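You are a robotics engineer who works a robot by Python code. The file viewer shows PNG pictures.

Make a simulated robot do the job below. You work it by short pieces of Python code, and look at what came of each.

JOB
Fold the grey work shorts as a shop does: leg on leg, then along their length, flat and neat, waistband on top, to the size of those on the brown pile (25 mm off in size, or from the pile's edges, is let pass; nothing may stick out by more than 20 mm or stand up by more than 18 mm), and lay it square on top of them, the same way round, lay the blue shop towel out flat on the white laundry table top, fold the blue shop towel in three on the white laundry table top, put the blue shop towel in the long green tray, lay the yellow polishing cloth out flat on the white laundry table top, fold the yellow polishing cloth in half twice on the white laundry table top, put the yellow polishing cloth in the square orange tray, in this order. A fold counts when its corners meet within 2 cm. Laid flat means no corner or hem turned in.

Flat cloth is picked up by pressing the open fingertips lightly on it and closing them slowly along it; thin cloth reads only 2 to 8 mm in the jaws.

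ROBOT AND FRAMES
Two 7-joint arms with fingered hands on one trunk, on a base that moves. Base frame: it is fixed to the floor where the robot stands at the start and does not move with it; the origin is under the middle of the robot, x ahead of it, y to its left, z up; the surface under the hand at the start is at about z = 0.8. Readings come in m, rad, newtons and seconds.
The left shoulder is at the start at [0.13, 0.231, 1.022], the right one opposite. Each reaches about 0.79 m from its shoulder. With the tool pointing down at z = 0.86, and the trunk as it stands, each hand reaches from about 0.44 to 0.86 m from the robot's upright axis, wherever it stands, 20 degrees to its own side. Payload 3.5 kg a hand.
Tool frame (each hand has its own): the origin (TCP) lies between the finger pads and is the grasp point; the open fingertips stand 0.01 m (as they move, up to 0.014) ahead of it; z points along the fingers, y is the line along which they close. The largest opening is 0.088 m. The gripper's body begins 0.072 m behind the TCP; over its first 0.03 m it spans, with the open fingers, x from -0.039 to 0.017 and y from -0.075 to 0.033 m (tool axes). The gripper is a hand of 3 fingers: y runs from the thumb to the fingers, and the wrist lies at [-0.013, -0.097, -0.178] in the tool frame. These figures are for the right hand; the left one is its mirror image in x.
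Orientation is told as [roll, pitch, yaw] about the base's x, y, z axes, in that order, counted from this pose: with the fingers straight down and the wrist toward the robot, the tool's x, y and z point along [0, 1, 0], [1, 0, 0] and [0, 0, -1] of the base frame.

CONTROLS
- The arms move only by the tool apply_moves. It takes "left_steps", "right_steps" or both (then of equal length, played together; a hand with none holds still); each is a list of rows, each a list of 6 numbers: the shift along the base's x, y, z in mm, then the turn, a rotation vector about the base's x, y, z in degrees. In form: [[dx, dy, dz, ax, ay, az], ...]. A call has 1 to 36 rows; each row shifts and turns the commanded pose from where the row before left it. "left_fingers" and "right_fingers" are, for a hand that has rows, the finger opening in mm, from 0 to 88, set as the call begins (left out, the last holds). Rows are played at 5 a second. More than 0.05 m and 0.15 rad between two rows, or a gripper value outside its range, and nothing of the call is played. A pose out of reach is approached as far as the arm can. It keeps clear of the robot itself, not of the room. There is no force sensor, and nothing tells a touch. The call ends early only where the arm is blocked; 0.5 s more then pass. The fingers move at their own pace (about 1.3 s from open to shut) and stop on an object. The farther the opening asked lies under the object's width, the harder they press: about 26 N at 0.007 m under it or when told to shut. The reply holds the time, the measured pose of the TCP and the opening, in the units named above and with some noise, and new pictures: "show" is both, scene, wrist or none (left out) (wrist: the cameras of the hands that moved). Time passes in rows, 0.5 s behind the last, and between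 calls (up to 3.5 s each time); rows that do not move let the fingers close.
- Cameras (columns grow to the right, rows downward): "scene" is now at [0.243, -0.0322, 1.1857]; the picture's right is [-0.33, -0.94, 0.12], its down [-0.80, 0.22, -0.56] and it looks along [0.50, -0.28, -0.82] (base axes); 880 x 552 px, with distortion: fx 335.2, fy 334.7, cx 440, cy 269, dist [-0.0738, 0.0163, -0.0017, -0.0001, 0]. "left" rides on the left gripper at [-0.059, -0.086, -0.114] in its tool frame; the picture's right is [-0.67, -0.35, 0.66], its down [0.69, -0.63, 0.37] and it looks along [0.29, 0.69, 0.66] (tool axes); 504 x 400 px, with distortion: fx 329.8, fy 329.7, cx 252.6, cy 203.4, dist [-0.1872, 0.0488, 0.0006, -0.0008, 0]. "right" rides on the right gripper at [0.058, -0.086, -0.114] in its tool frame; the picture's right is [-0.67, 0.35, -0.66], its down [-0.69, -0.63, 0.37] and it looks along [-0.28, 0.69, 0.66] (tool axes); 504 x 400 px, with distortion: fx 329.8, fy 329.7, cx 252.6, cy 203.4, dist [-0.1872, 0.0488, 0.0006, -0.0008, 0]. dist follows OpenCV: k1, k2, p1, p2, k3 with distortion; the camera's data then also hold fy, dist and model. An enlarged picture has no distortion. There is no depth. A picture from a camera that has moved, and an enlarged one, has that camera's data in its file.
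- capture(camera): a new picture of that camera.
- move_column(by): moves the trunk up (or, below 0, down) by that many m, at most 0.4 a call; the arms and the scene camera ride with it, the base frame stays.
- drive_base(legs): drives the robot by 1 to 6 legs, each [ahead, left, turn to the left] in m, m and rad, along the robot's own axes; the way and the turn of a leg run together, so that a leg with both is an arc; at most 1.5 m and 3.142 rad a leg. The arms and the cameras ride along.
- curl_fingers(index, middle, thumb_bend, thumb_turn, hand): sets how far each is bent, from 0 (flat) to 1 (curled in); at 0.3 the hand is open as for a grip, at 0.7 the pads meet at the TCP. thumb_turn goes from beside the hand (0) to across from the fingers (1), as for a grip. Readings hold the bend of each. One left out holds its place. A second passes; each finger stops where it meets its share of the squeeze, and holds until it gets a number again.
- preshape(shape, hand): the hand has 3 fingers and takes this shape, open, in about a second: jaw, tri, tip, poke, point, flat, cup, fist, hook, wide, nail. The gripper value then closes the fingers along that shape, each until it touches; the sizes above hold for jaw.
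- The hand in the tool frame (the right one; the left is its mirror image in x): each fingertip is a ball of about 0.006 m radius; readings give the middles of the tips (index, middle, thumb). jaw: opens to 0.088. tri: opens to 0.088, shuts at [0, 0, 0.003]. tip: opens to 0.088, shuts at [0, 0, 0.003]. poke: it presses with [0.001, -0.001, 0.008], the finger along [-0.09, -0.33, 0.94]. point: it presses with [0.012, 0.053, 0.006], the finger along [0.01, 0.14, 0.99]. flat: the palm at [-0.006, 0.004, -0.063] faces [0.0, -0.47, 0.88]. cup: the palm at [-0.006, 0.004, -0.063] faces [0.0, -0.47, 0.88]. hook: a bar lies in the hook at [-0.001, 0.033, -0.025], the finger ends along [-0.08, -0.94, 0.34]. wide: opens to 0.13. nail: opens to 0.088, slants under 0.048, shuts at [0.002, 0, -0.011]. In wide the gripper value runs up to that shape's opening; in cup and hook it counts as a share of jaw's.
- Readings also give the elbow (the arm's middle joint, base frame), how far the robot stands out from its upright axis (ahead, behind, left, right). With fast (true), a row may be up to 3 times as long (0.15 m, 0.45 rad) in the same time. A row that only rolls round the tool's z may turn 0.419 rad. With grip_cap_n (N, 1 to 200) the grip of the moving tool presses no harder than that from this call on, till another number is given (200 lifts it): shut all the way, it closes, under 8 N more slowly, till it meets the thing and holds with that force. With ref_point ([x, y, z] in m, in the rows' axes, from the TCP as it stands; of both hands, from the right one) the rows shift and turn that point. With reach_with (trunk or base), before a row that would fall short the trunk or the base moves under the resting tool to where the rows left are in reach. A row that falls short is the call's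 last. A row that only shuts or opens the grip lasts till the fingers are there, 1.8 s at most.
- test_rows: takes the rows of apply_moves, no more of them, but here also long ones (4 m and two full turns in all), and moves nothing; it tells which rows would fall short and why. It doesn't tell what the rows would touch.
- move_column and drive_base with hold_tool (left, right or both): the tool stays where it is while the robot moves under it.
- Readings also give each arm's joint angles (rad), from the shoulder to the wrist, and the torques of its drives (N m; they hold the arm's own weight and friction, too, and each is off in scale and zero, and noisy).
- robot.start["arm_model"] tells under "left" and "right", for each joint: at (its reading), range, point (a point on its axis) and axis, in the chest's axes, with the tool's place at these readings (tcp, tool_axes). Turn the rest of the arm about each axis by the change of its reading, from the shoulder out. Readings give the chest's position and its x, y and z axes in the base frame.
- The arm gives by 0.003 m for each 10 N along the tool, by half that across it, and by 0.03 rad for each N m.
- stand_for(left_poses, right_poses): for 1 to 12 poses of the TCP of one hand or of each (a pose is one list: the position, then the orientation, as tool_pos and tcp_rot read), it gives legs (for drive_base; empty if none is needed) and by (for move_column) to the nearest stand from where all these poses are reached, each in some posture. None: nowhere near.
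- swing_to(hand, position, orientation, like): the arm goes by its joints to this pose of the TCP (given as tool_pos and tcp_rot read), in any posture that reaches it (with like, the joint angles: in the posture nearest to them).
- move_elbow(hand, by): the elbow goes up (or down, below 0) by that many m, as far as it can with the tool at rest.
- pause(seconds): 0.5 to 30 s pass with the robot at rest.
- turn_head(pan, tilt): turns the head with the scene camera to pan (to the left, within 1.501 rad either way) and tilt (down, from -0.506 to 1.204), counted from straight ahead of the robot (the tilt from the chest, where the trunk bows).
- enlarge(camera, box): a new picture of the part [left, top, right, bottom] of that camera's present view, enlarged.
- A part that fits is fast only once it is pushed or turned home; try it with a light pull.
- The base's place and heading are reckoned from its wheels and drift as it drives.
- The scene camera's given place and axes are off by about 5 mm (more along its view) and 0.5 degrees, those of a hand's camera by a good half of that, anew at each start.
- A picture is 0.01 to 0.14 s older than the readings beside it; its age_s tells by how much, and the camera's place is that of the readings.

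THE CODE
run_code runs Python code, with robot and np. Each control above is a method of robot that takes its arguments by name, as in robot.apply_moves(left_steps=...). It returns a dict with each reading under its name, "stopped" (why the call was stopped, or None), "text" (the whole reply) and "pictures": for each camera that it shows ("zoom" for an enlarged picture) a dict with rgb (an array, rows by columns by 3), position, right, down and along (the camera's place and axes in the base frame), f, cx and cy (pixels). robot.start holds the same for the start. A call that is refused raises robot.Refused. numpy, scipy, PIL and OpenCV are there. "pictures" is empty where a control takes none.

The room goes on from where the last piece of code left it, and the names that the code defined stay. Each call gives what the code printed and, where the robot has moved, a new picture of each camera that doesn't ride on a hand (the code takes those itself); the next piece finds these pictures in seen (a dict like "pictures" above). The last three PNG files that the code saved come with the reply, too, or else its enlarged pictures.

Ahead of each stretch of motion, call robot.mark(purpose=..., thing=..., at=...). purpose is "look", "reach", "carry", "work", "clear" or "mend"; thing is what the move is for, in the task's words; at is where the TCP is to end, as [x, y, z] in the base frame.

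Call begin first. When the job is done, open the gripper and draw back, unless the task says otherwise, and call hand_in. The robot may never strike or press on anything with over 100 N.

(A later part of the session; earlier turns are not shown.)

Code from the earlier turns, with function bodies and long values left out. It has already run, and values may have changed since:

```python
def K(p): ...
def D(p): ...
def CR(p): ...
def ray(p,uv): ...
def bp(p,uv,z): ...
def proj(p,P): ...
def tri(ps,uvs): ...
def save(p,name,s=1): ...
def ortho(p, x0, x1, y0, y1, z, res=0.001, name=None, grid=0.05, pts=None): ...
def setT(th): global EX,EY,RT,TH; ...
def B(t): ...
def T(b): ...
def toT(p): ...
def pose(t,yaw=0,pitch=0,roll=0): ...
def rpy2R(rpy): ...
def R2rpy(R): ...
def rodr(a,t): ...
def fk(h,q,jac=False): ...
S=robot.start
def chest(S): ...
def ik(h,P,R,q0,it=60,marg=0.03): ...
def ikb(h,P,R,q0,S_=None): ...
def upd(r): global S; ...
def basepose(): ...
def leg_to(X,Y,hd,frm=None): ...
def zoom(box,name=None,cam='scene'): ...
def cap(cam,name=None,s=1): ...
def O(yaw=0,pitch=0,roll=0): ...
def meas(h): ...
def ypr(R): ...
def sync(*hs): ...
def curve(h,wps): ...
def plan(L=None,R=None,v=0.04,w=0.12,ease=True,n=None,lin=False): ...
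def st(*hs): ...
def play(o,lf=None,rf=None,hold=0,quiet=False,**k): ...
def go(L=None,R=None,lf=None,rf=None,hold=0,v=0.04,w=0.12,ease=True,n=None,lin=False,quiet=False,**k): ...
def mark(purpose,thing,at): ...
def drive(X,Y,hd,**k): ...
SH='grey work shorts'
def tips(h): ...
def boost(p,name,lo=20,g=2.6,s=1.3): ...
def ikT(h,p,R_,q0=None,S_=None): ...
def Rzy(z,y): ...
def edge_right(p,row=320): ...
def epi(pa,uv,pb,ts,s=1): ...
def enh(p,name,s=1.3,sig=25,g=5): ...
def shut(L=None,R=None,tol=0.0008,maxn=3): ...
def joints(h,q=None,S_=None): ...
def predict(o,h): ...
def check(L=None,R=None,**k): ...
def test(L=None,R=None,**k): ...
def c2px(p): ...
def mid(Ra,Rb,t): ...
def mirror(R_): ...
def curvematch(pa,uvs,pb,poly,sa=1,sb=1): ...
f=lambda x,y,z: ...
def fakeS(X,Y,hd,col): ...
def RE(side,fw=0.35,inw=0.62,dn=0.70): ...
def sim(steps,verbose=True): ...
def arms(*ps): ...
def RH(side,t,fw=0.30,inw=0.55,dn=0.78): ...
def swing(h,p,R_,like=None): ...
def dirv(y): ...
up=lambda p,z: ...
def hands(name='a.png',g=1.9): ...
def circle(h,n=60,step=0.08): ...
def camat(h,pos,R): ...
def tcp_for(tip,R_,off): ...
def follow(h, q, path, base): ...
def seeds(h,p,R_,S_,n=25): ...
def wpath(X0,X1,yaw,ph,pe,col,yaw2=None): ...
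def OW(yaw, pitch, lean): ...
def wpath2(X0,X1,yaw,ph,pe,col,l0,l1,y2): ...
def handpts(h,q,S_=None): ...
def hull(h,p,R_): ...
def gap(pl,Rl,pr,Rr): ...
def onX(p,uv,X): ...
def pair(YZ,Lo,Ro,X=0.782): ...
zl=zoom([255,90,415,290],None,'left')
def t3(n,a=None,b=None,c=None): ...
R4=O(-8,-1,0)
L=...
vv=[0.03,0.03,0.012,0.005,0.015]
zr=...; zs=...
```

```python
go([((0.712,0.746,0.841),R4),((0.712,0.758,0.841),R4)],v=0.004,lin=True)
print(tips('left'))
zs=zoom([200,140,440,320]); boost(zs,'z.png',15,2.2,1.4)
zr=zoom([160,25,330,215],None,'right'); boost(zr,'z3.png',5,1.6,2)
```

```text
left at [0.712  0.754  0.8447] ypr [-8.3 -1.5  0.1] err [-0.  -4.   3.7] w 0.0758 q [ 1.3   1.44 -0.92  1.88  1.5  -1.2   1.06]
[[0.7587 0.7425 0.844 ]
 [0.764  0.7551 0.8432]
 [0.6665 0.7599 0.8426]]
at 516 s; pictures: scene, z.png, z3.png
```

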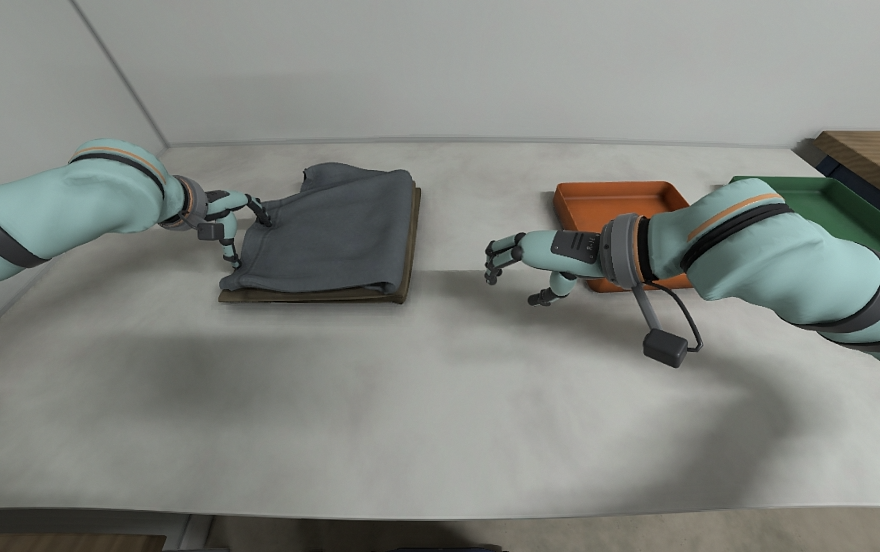

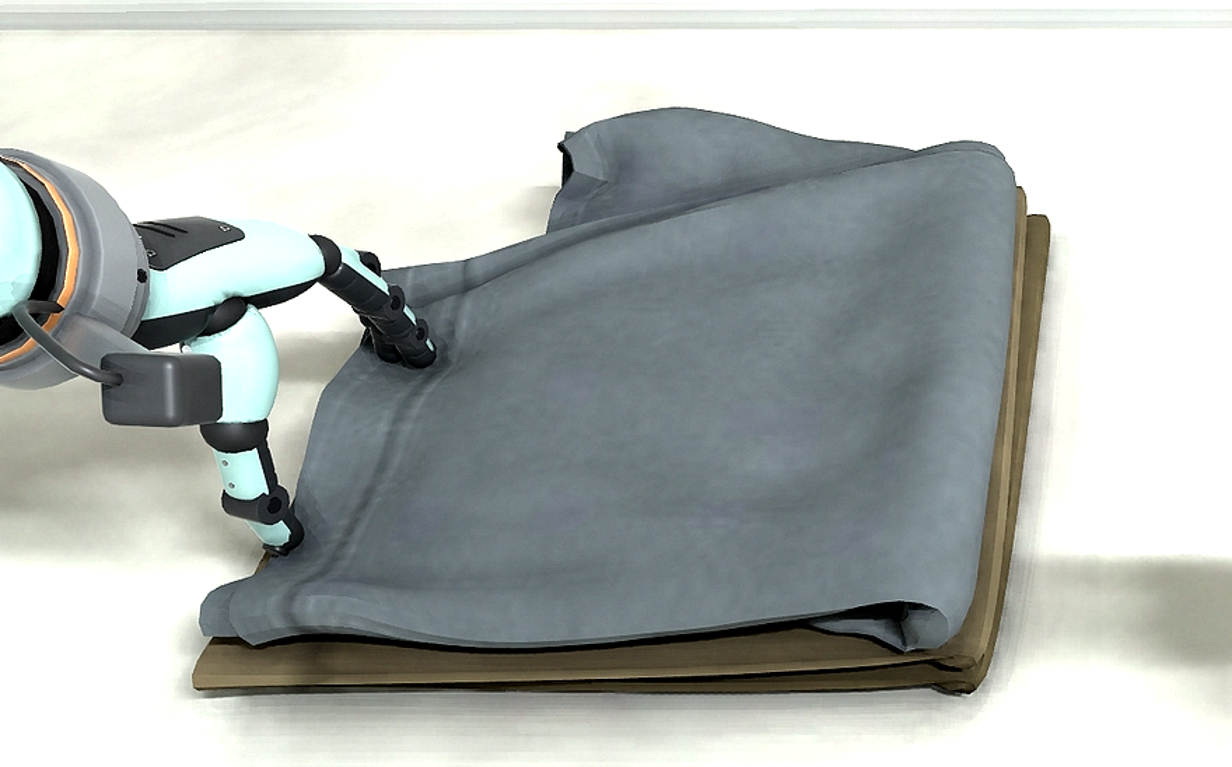

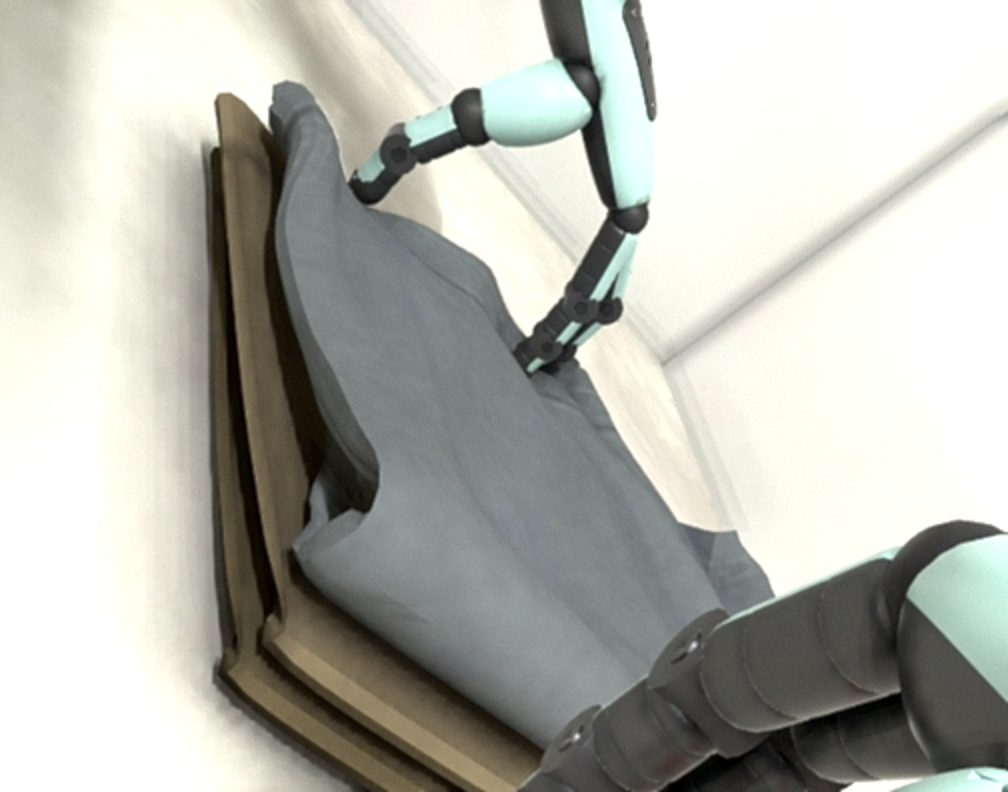

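```python
R5=O(-12,-15,0)
L=[((0.712,0.757,0.875),R4),((0.78,0.745,0.91),O(-12,-8,0)),((0.852,0.70,0.895),R5)]
if check(L,None,v=[0.015,0.03,0.03]):
    mark('reach',SH,(0.852,0.70,0.895))
    go(L[:1],v=0.015,quiet=True)
    go(L[1:],v=0.02,lf=3)
zs=zoom([200,140,440,320]); boost(zs,'z.png',15,2.2,1.4)
zr=zoom([160,25,330,215],None,'right'); boost(zr,'z3.png',5,1.6,2)
zl=zoom([230,150,470,400],None,'left'); boost(zl,'z2.png',5,2.4,2)
```

```text
left model ok True min elbow [0.469 0.878 0.999] min wrist z 0.974 q_end [ 1.48  1.05 -0.89  1.36  1.33 -1.06  0.78]
9 rows: every row is in reach
left at [0.8509 0.6993 0.8941] ypr [-12.1 -14.8   0.1] err [-1.1 -0.7 -0.9] w 0.0171 q [ 1.5   1.07 -0.91  1.39  1.34 -1.06  0.8 ]
at 523 s; pictures: scene, z.png, z3.png, z2.png
```

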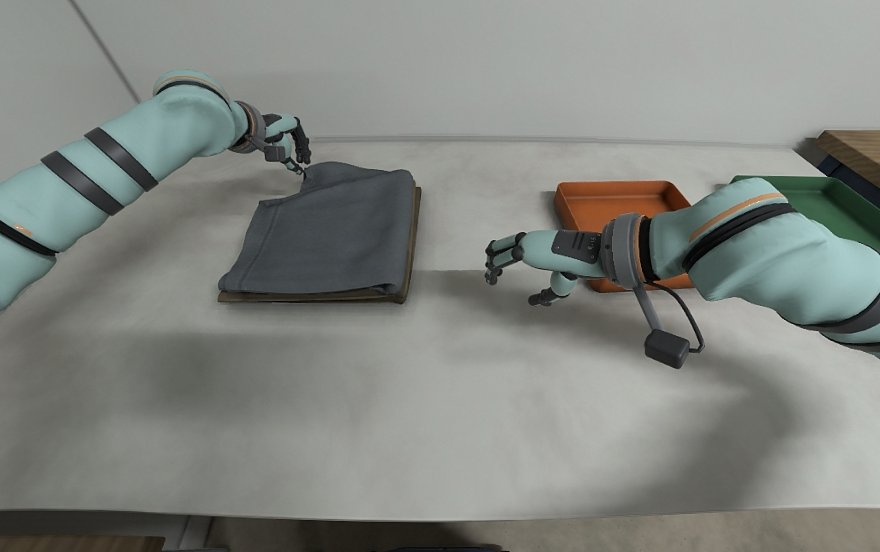

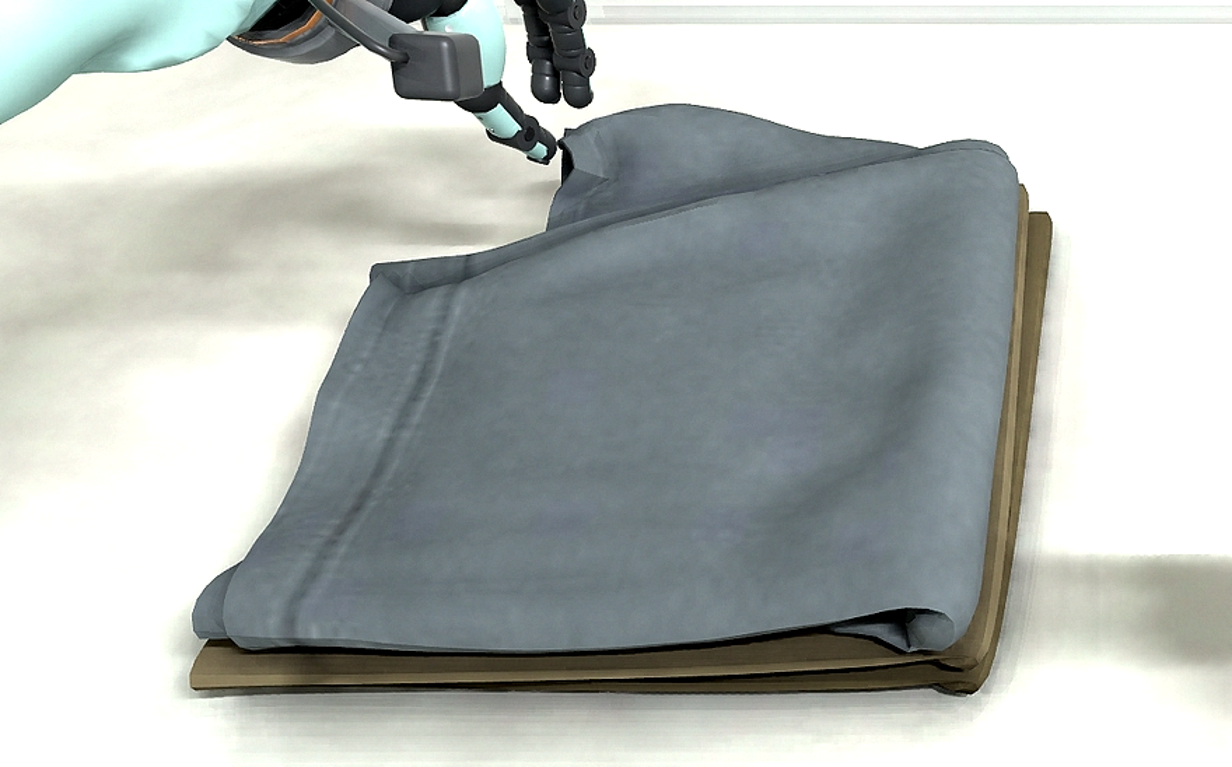

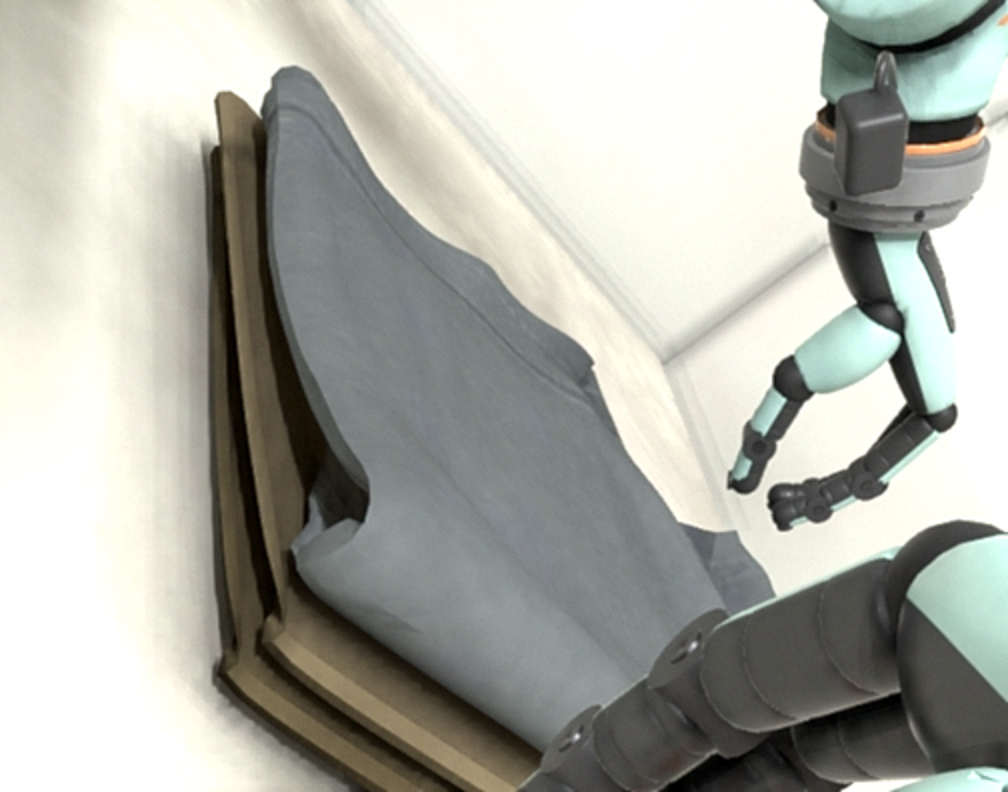

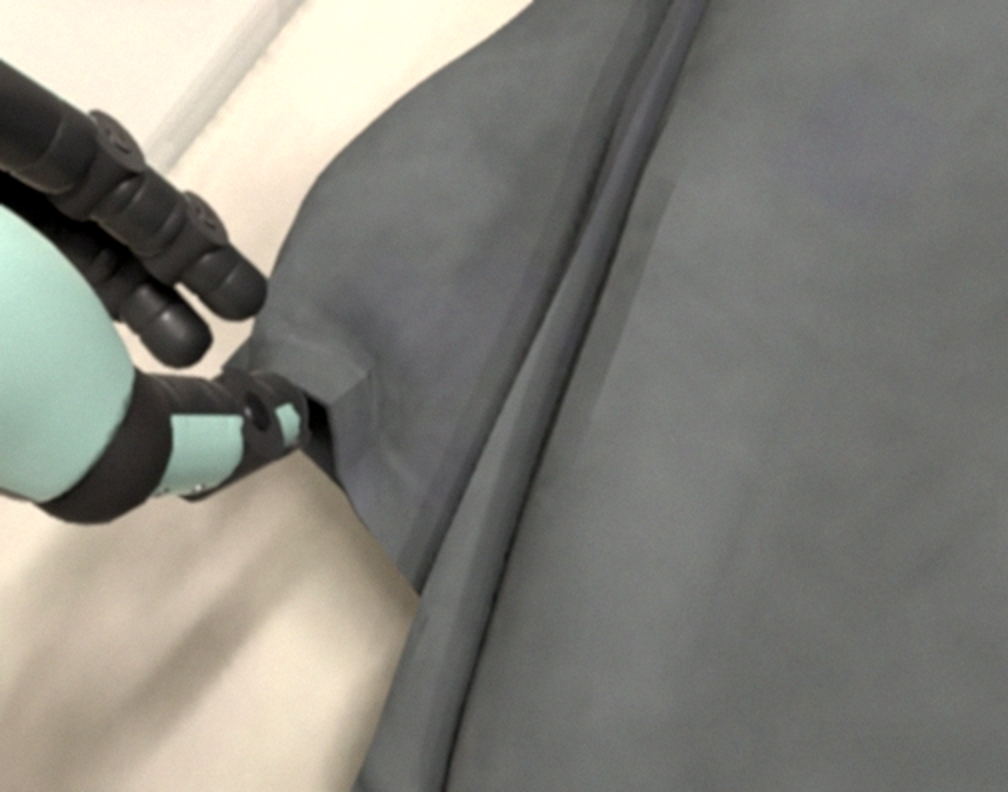

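```python
L=[((0.862,0.694,0.878),R5),((0.869,0.694,0.848),R5)]
if check(L,None,v=0.012):
    mark('work',SH,(0.869,0.694,0.848))
    go(L,v=0.012,hold=2)
    zs=zoom([200,140,440,320]); boost(zs,'z3.png',15,2.2,1.4)
    mark('clear',SH,(0.85,0.71,0.905))
    go([((0.869,0.695,0.885),R5),((0.845,0.715,0.91),R5)],v=0.02)
zs=zoom([200,140,440,320]); boost(zs,'z.png',15,2.2,1.4)
zl=zoom([230,150,470,400],None,'left'); boost(zl,'z2.png',5,2.4,2)
```

```text
left model ok True min elbow [0.479 0.864 0.977] min wrist z 0.961 q_end [ 1.45  0.98 -0.93  1.27  1.25 -0.95  0.75]
6 rows: every row is in reach
left at [0.8706 0.6951 0.8481] ypr [-12.1 -14.9   0.1] err [1.6 1.1 0.1] w 0.0032 q [ 1.45  0.98 -0.92  1.27  1.26 -0.96  0.74]
left at [0.8425 0.7143 0.9085] ypr [-12.1 -15.    0.1] err [-2.5 -0.7 -1.5] w 0.0033 q [ 1.5   1.14 -0.91  1.43  1.39 -1.07  0.79]
at 526 s; pictures: scene, z3.png, z.png, z2.png
```

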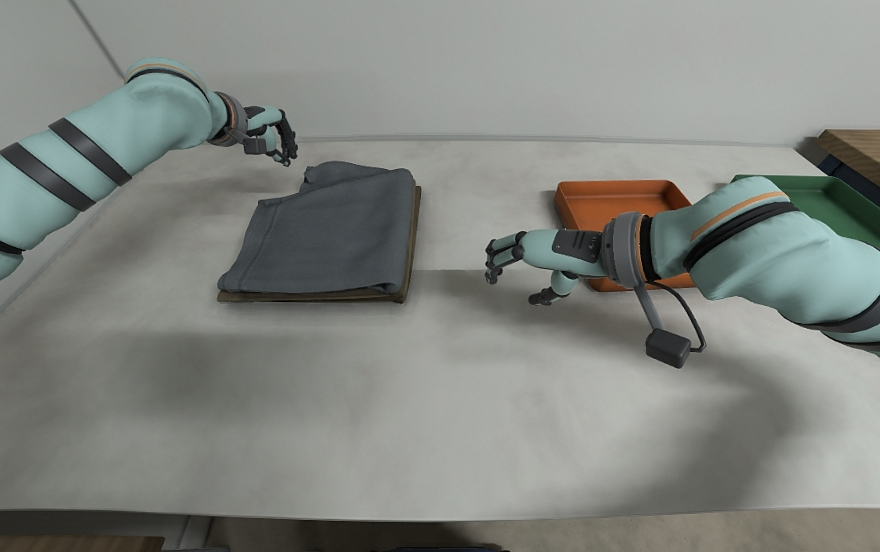

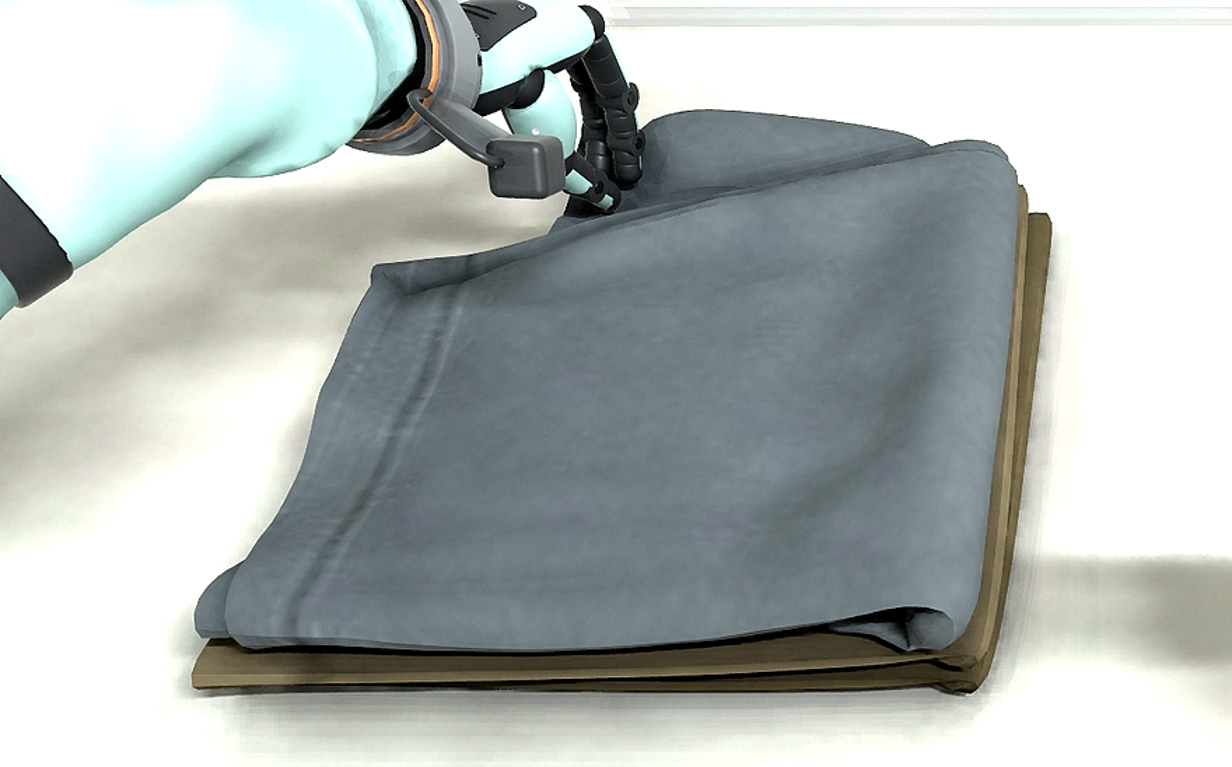

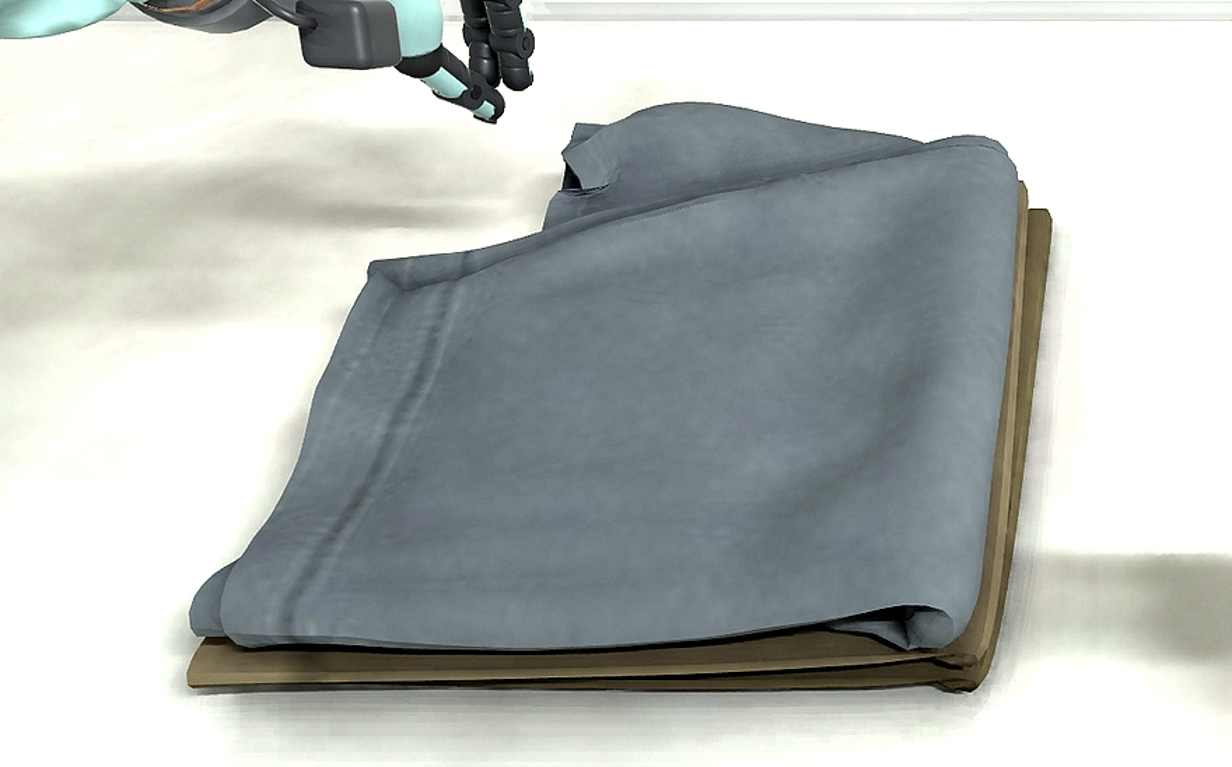

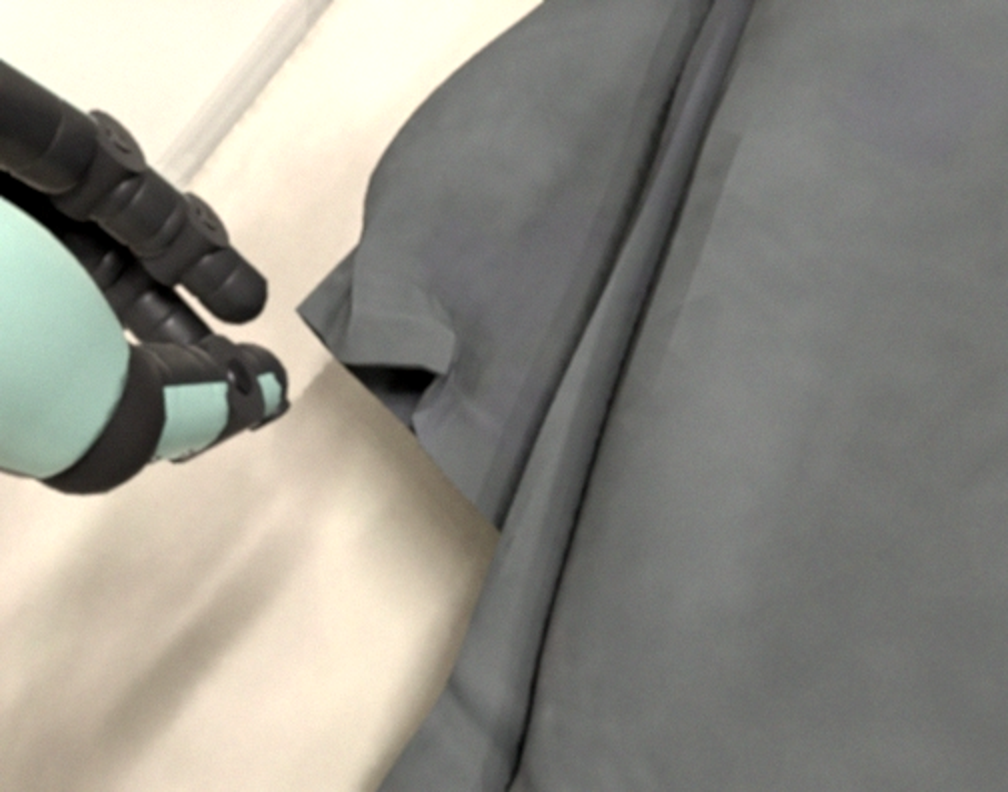

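```python
zr=zoom([160,25,330,215],None,'right'); boost(zr,'z3.png',5,1.6,2)
t3('arch',(563,152),(340,364)); t3('arch in',(582,188),(440,375)); t3('H2',(576,123),(298,310))
t3('fold near top',(925,604),None,(368,487)); t3('waist near',(191,622),None,(275,72)); t3('B tip',(370,261),None,(590,362))
ps=cap('scene'); ortho(ps,0.55,1.0,0.45,0.87,0.85,0.0006,'o.png')
```

```text
arch [0.881 0.717 0.85 ] [0.8 1.1]
arch in [0.857 0.702 0.849] [0.1 0.2]
H2 [0.904 0.716 0.851] [0.2 0.2]
fold near top [0.615 0.526 0.865] [0.7 0.7]
waist near [0.623 0.771 0.844] [0.5 0.3]
B tip [0.798 0.771 0.855] [0.3 0.2]
at 526 s; pictures: z3.png, o.png
```

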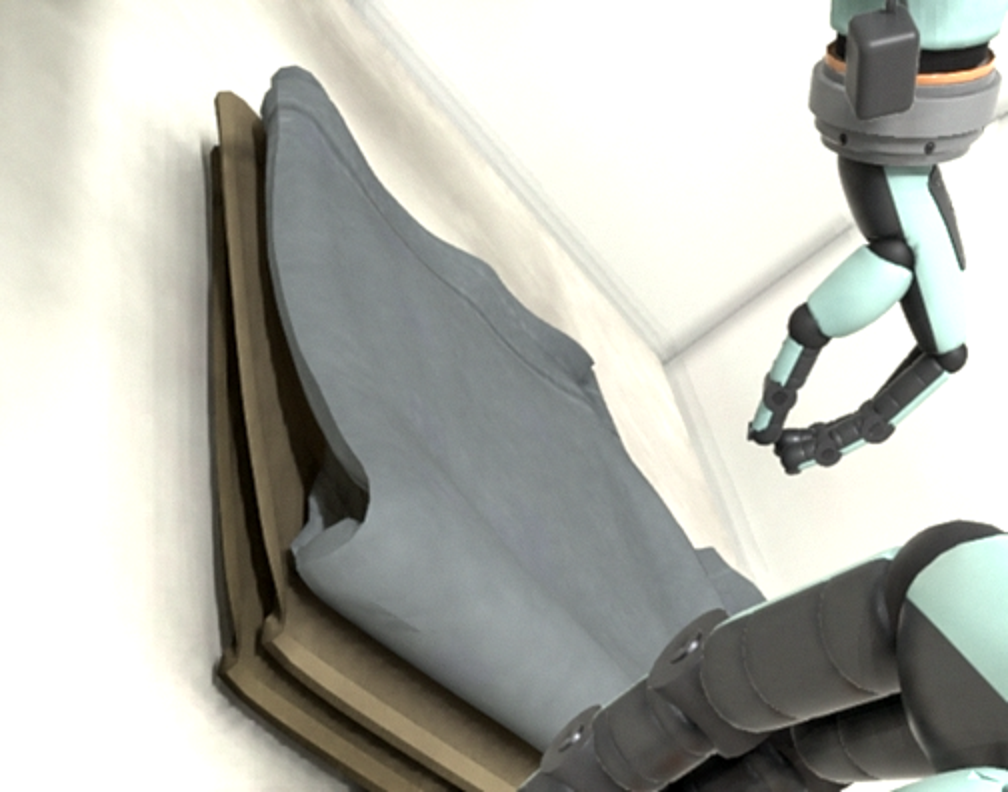

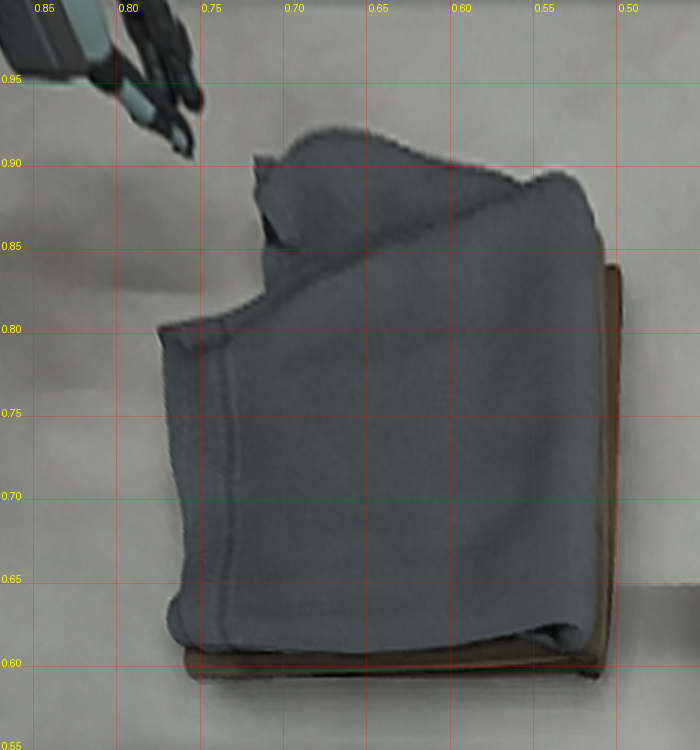

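```python
st()
p=cap('scene','s.png')
import inspect
```

```text
left at [0.8425 0.7143 0.9085] ypr [-12.1 -15.    0.1] err [-2.5 -0.7 -1.5] w 0.0033 q [ 1.5   1.14 -0.91  1.43  1.39 -1.07  0.79]
right at [0.5832 0.3784 0.8997] ypr [ 63.2 -17.4  -4.4] err [ 3.2 -1.6 -0.3] w 0.0403 q [ 1.14  1.2  -0.57  2.32  1.59 -1.11  0.55]
at 526 s; pictures: s.png
```

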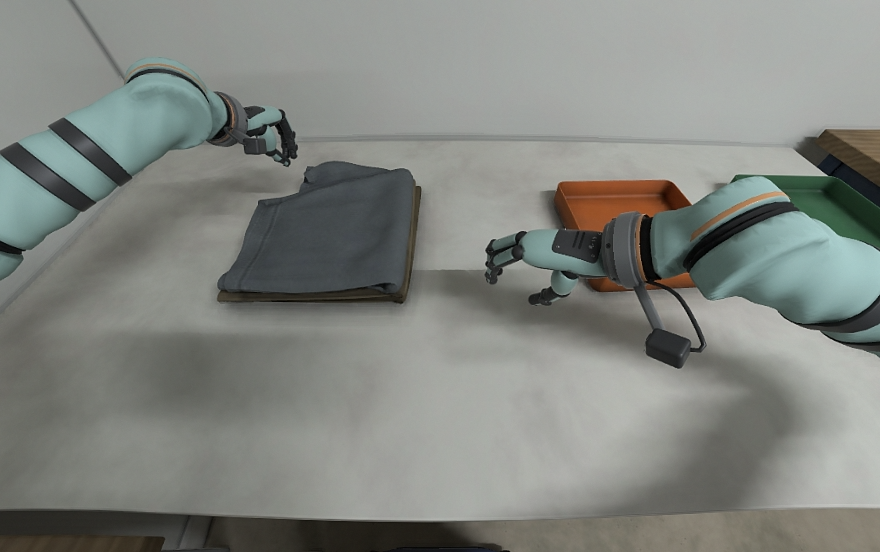

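```python
z=zoom([190,130,450,320],'z.png')
ortho(p,0.5,1.0,0.4,0.9,0.85,0.0007,'o.png')
print(S['text'])
```

```text
t: 526.4
left_tool_pos: [1.0304, -0.3978, 0.9085]
left_tcp_rot: [0.001, -0.262, -1.282]
left_width: 0.0033
left_shape: jaw
left_bend: [0.69, 0.68, 0.68, 1.0]
left_fingertips: [[-0.0049, 0.0068, 0.0025], [0.0089, 0.0074, 0.0045], [-0.0003, -0.0095, 0.0025]]
left_joint angles: [1.504, 1.136, -0.908, 1.433, 1.391, -1.07, 0.794]
left_joint torques: [14.63, 5.11, 5.54, 0.71, -0.05, 0.25, 0.23]
left_elbow: [1.0043, 0.0255, 1.0108]
right_tool_pos: [0.6114, -0.3309, 0.8997]
right_tcp_rot: [-0.077, -0.304, 0.031]
right_width: 0.0403
right_shape: jaw
right_bend: [0.52, 0.52, 0.51, 1.0]
right_fingertips: [[0.0054, 0.026, 0.0032], [-0.0091, 0.0257, 0.0033], [0.0002, -0.0275, 0.0028]]
right_joint angles: [1.145, 1.196, -0.572, 2.321, 1.592, -1.112, 0.546]
right_joint torques: [9.82, 6.13, 5.92, -0.39, -0.09, 0.26, 0.11]
right_elbow: [0.1897, -0.3667, 0.9649]
left joints allow a turn about the tool's z of: [1.222, -1.92]
trunk travel left (down, up): [-0.109, 0.346]
robot x, y, heading: [0.4534, 0.1286, -1.068]
stands out: [0.777, 0.254, 0.503, 0.541]
chest position: [0.4872, 0.069, 1.0175]
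chest axes: [[0.4564, -0.8323, -0.3146], [0.8768, 0.4809, -0.0001], [0.1514, -0.2758, 0.9492]]
head pan, tilt: [0.002, 0.552]
at 526 s; pictures: z.png, o.png
```

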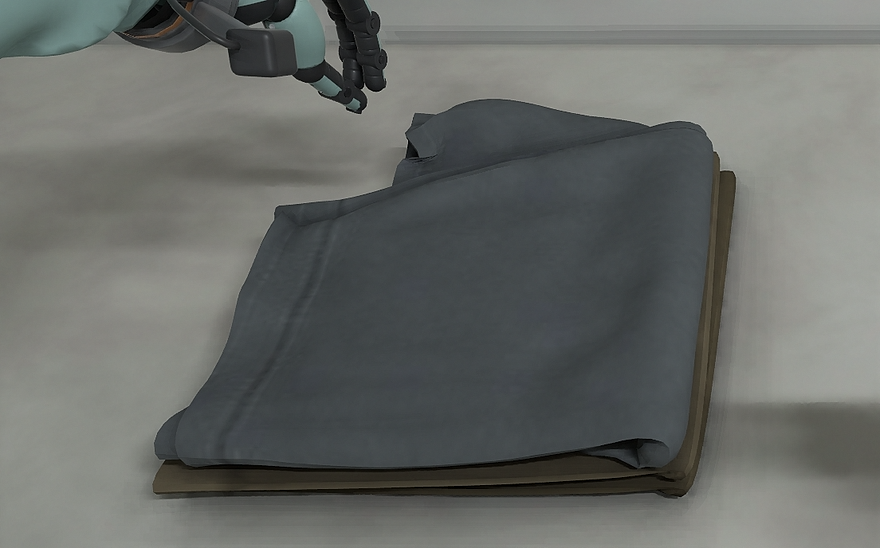

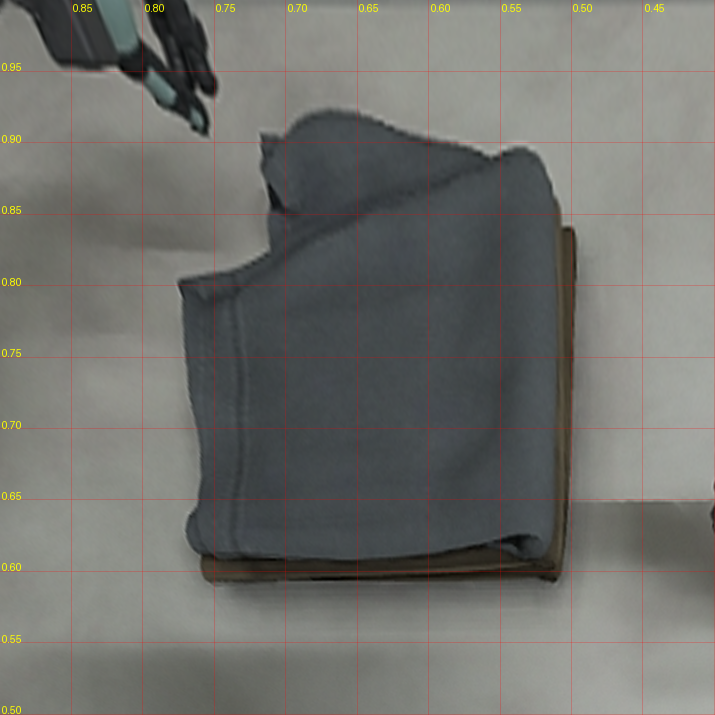

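```python
L=[(np.array([0.80,0.72,0.97]),O(-10,-15,0)),(np.array([0.62,0.68,1.02]),O(-10,-20,0))]
R=[(np.array([0.58,0.34,0.96]),O(45,-17,0)),(np.array([0.60,0.26,1.02]),O(10,-20,0))]
print(check(L,R,v=0.04))
```

```text
left model ok True min elbow [0.462 0.891 1.009] min wrist z 1.023 q_end [ 1.62  1.67 -0.78  2.36  1.6  -1.41  1.5 ]
right model ok True min elbow [ 0.416 -0.007  0.959] min wrist z 1.009 q_end [ 1.48  1.58 -0.55  2.42  1.67 -1.61  1.63]
9 rows: every row is in reach
True
at 526 s; pictures: scene
```

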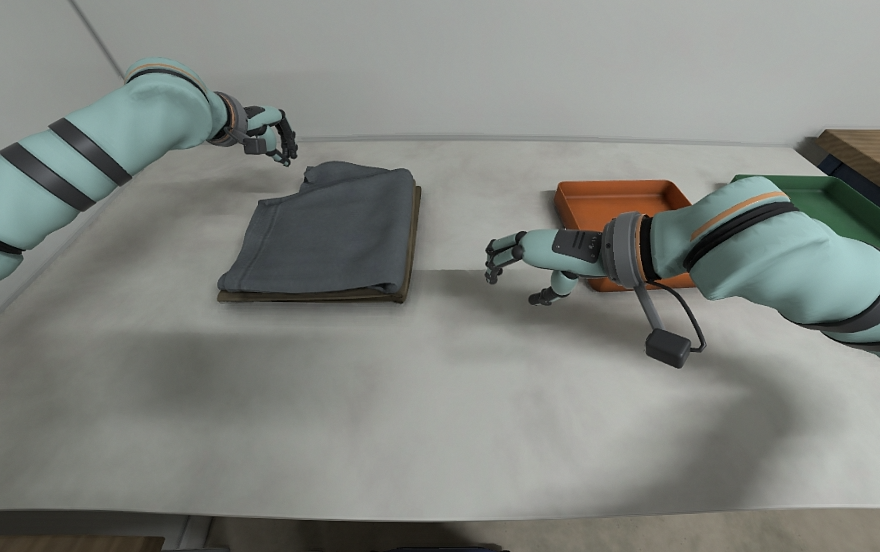

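```python
mark('clear',SH,[0.62,0.68,1.02])
go(L=L,R=R,lf=50,rf=50,v=0.04)
mark('look','blue shop towel',[0.62,0.68,1.02])
r=upd(robot.turn_head(pan=1.45,tilt=0.6))
p=cap('scene','s.png'); print(p['position'])
```

```text
left at [0.6195 0.6793 1.0192] ypr [ -9.9 -19.9   0.1] err [-0.5 -0.7 -0.8] w 0.0499 q [ 1.6   1.67 -0.75  2.37  1.61 -1.42  1.51]
right at [0.6003 0.2583 1.0198] ypr [ 10.1 -20.2  -0. ] err [ 0.3 -1.7 -0.2] w 0.048 q [ 1.49  1.6  -0.56  2.43  1.67 -1.59  1.63]
[0.2714 0.5521 1.2249]
at 531 s; pictures: scene, s.png
```

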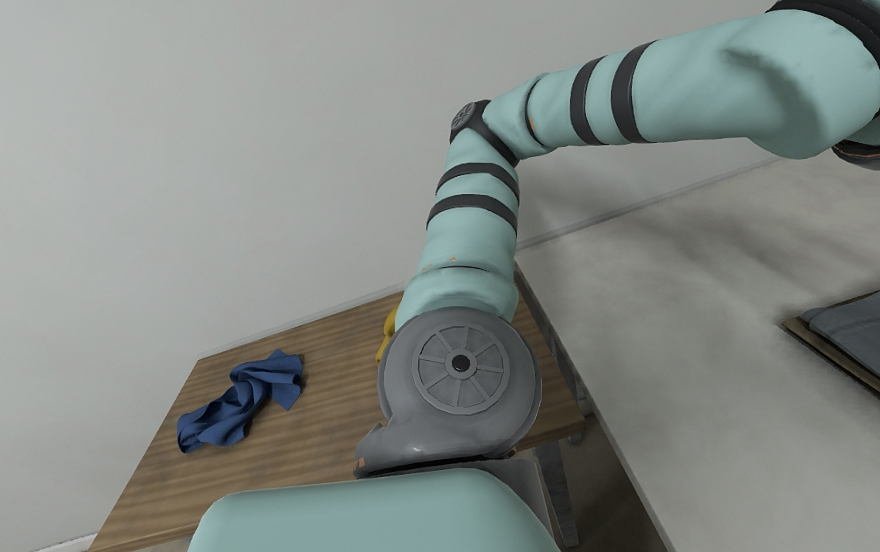

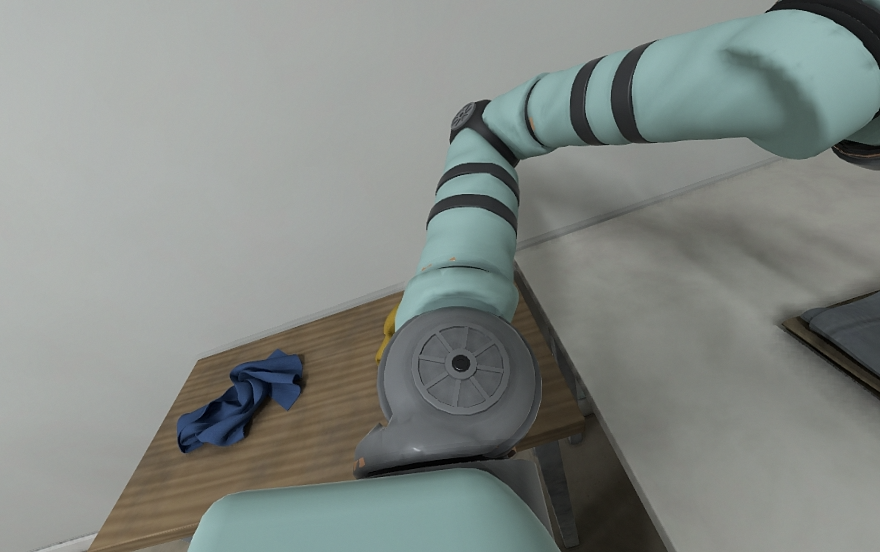

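```python
z=zoom([160,335,330,465],'z.png'); boost(z,'z.png',5,1.6,1.0)
ortho(z,-0.45,0.0,0.78,1.15,0.81,0.0006,'o.png')
blue_view0=z
```

```text
at 531 s; pictures: z.png, o.png
```

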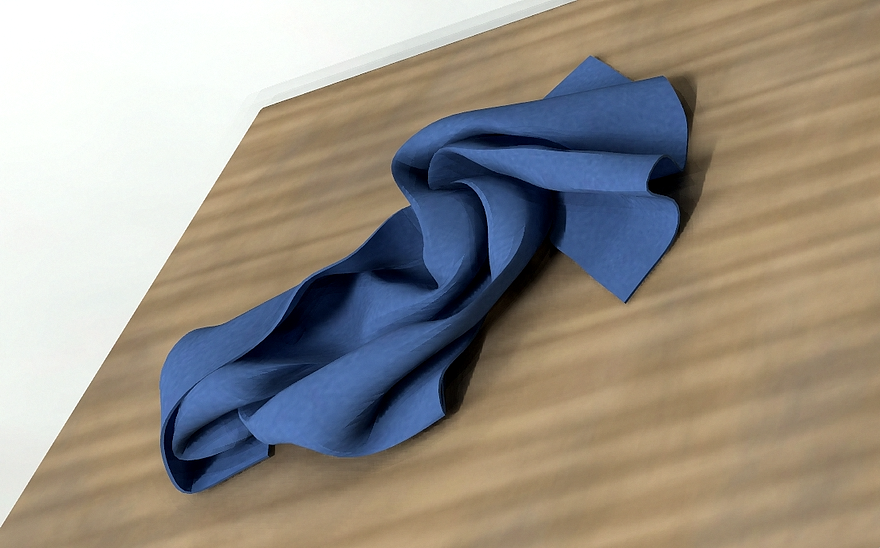

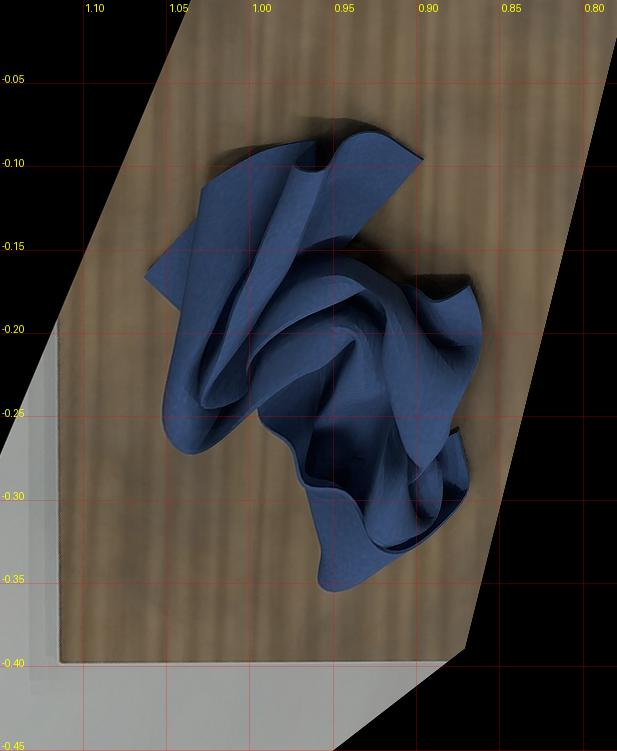

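```python
def legs_path(pts):
    X0,Y0,h0=basepose(); legs=[]
    for X,Y,hd in pts:
        d=rodr([0,0,1],np.radians(-h0))@np.array([X-X0,Y-Y0,0]); th=np.radians(hd-h0)
        if abs(th)>1e-3:
            V=np.array([[np.sin(th),-(1-np.cos(th))],[1-np.cos(th),np.sin(th)]])/th; d2=np.linalg.solve(V,d[:2])
        else: d2=d[:2]
        legs.append([float(d2[0]),float(d2[1]),float(th)]); X0,Y0,h0=X,Y,hd
    return legs
print(legs_path([(-0.15,0.38,90)]),leg_to(-0.15,0.38,90))
```

```text
[[-0.261761325669198, 0.13745420293785784, 1.5671641660703783]] [-0.261761325669198, 0.13745420293785784, 1.5671641660703783]
at 531 s; pictures: none, as the robot has not moved
```

```python
mark('reach','blue shop towel',[-0.1,0.9,0.95])
r=upd(robot.move_column(by=0.13)); sync(); st()
l1=leg_to(0.0,0.385,5); l2=leg_to(-0.15,0.39,90,frm=(0.0,0.385,5))
r=upd(robot.drive_base(legs=[l1,l2])); sync(); print(r.get('stopped'),basepose())
r=upd(robot.turn_head(pan=0.0,tilt=0.75)); st()
p=cap('scene','s.png'); print(p['position'])
```

```text
left at [0.6212 0.6796 1.1473] ypr [-10.  -19.8  -0.1] err [0. 0. 0.] w 0.0499 q [ 1.32  1.44 -0.75  2.19  1.47 -1.41  1.41]
right at [0.6035 0.2594 1.1459] ypr [ 10.1 -20.    0.1] err [0. 0. 0.] w 0.048 q [ 1.32  1.42 -0.73  2.26  1.48 -1.5   1.52]
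None (np.float64(-0.15700740864173907), np.float64(0.39221508593067395), np.float64(86.20907252916464))
left at [-0.3385  0.9231  1.1492] ypr [ 75.9 -20.    0.1] err [ 0.3 -0.9 -0.8] w 0.0499 q [ 1.32  1.44 -0.75  2.19  1.47 -1.41  1.42]
right at [0.0797 0.8757 1.1488] ypr [ 96.  -20.    0.1] err [-0.1 -0.4  1.3] w 0.048 q [ 1.32  1.42 -0.72  2.27  1.48 -1.5   1.52]
[-0.1472  0.5351  1.3614]
at 540 s; pictures: scene, s.png
```

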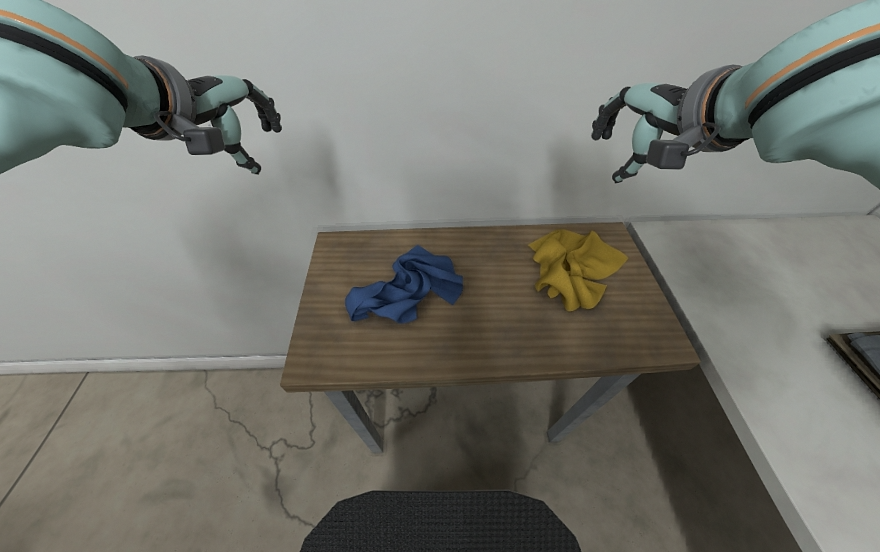

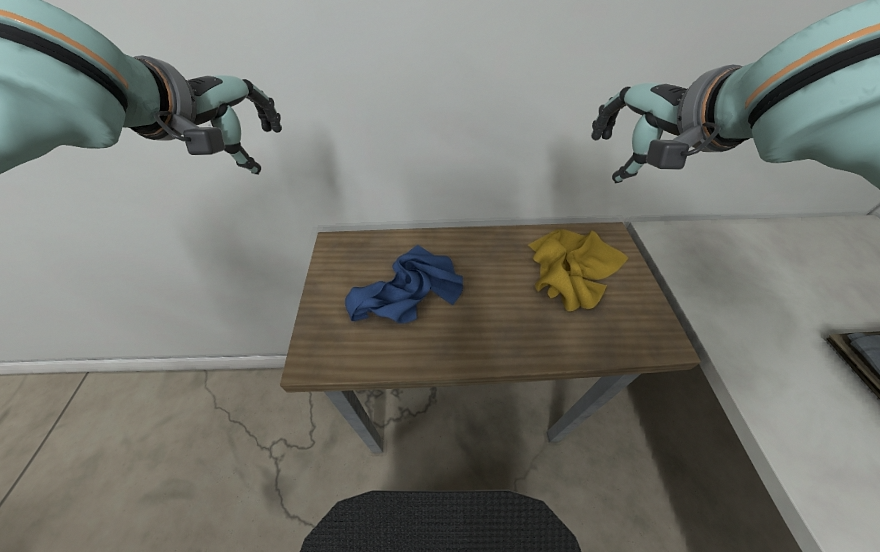

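```python
z=zoom([335,235,480,335],'z.png'); boost(z,'z.png',5,1.7,1.0); blue_view1=z
y=zoom([510,220,650,320],'y.png'); yel_view1=y
ortho(p,-0.45,0.7,0.7,1.2,0.80,0.0012,'o.png'); pW=p
```

```text
at 540 s; pictures: z.png, y.png, o.png
```

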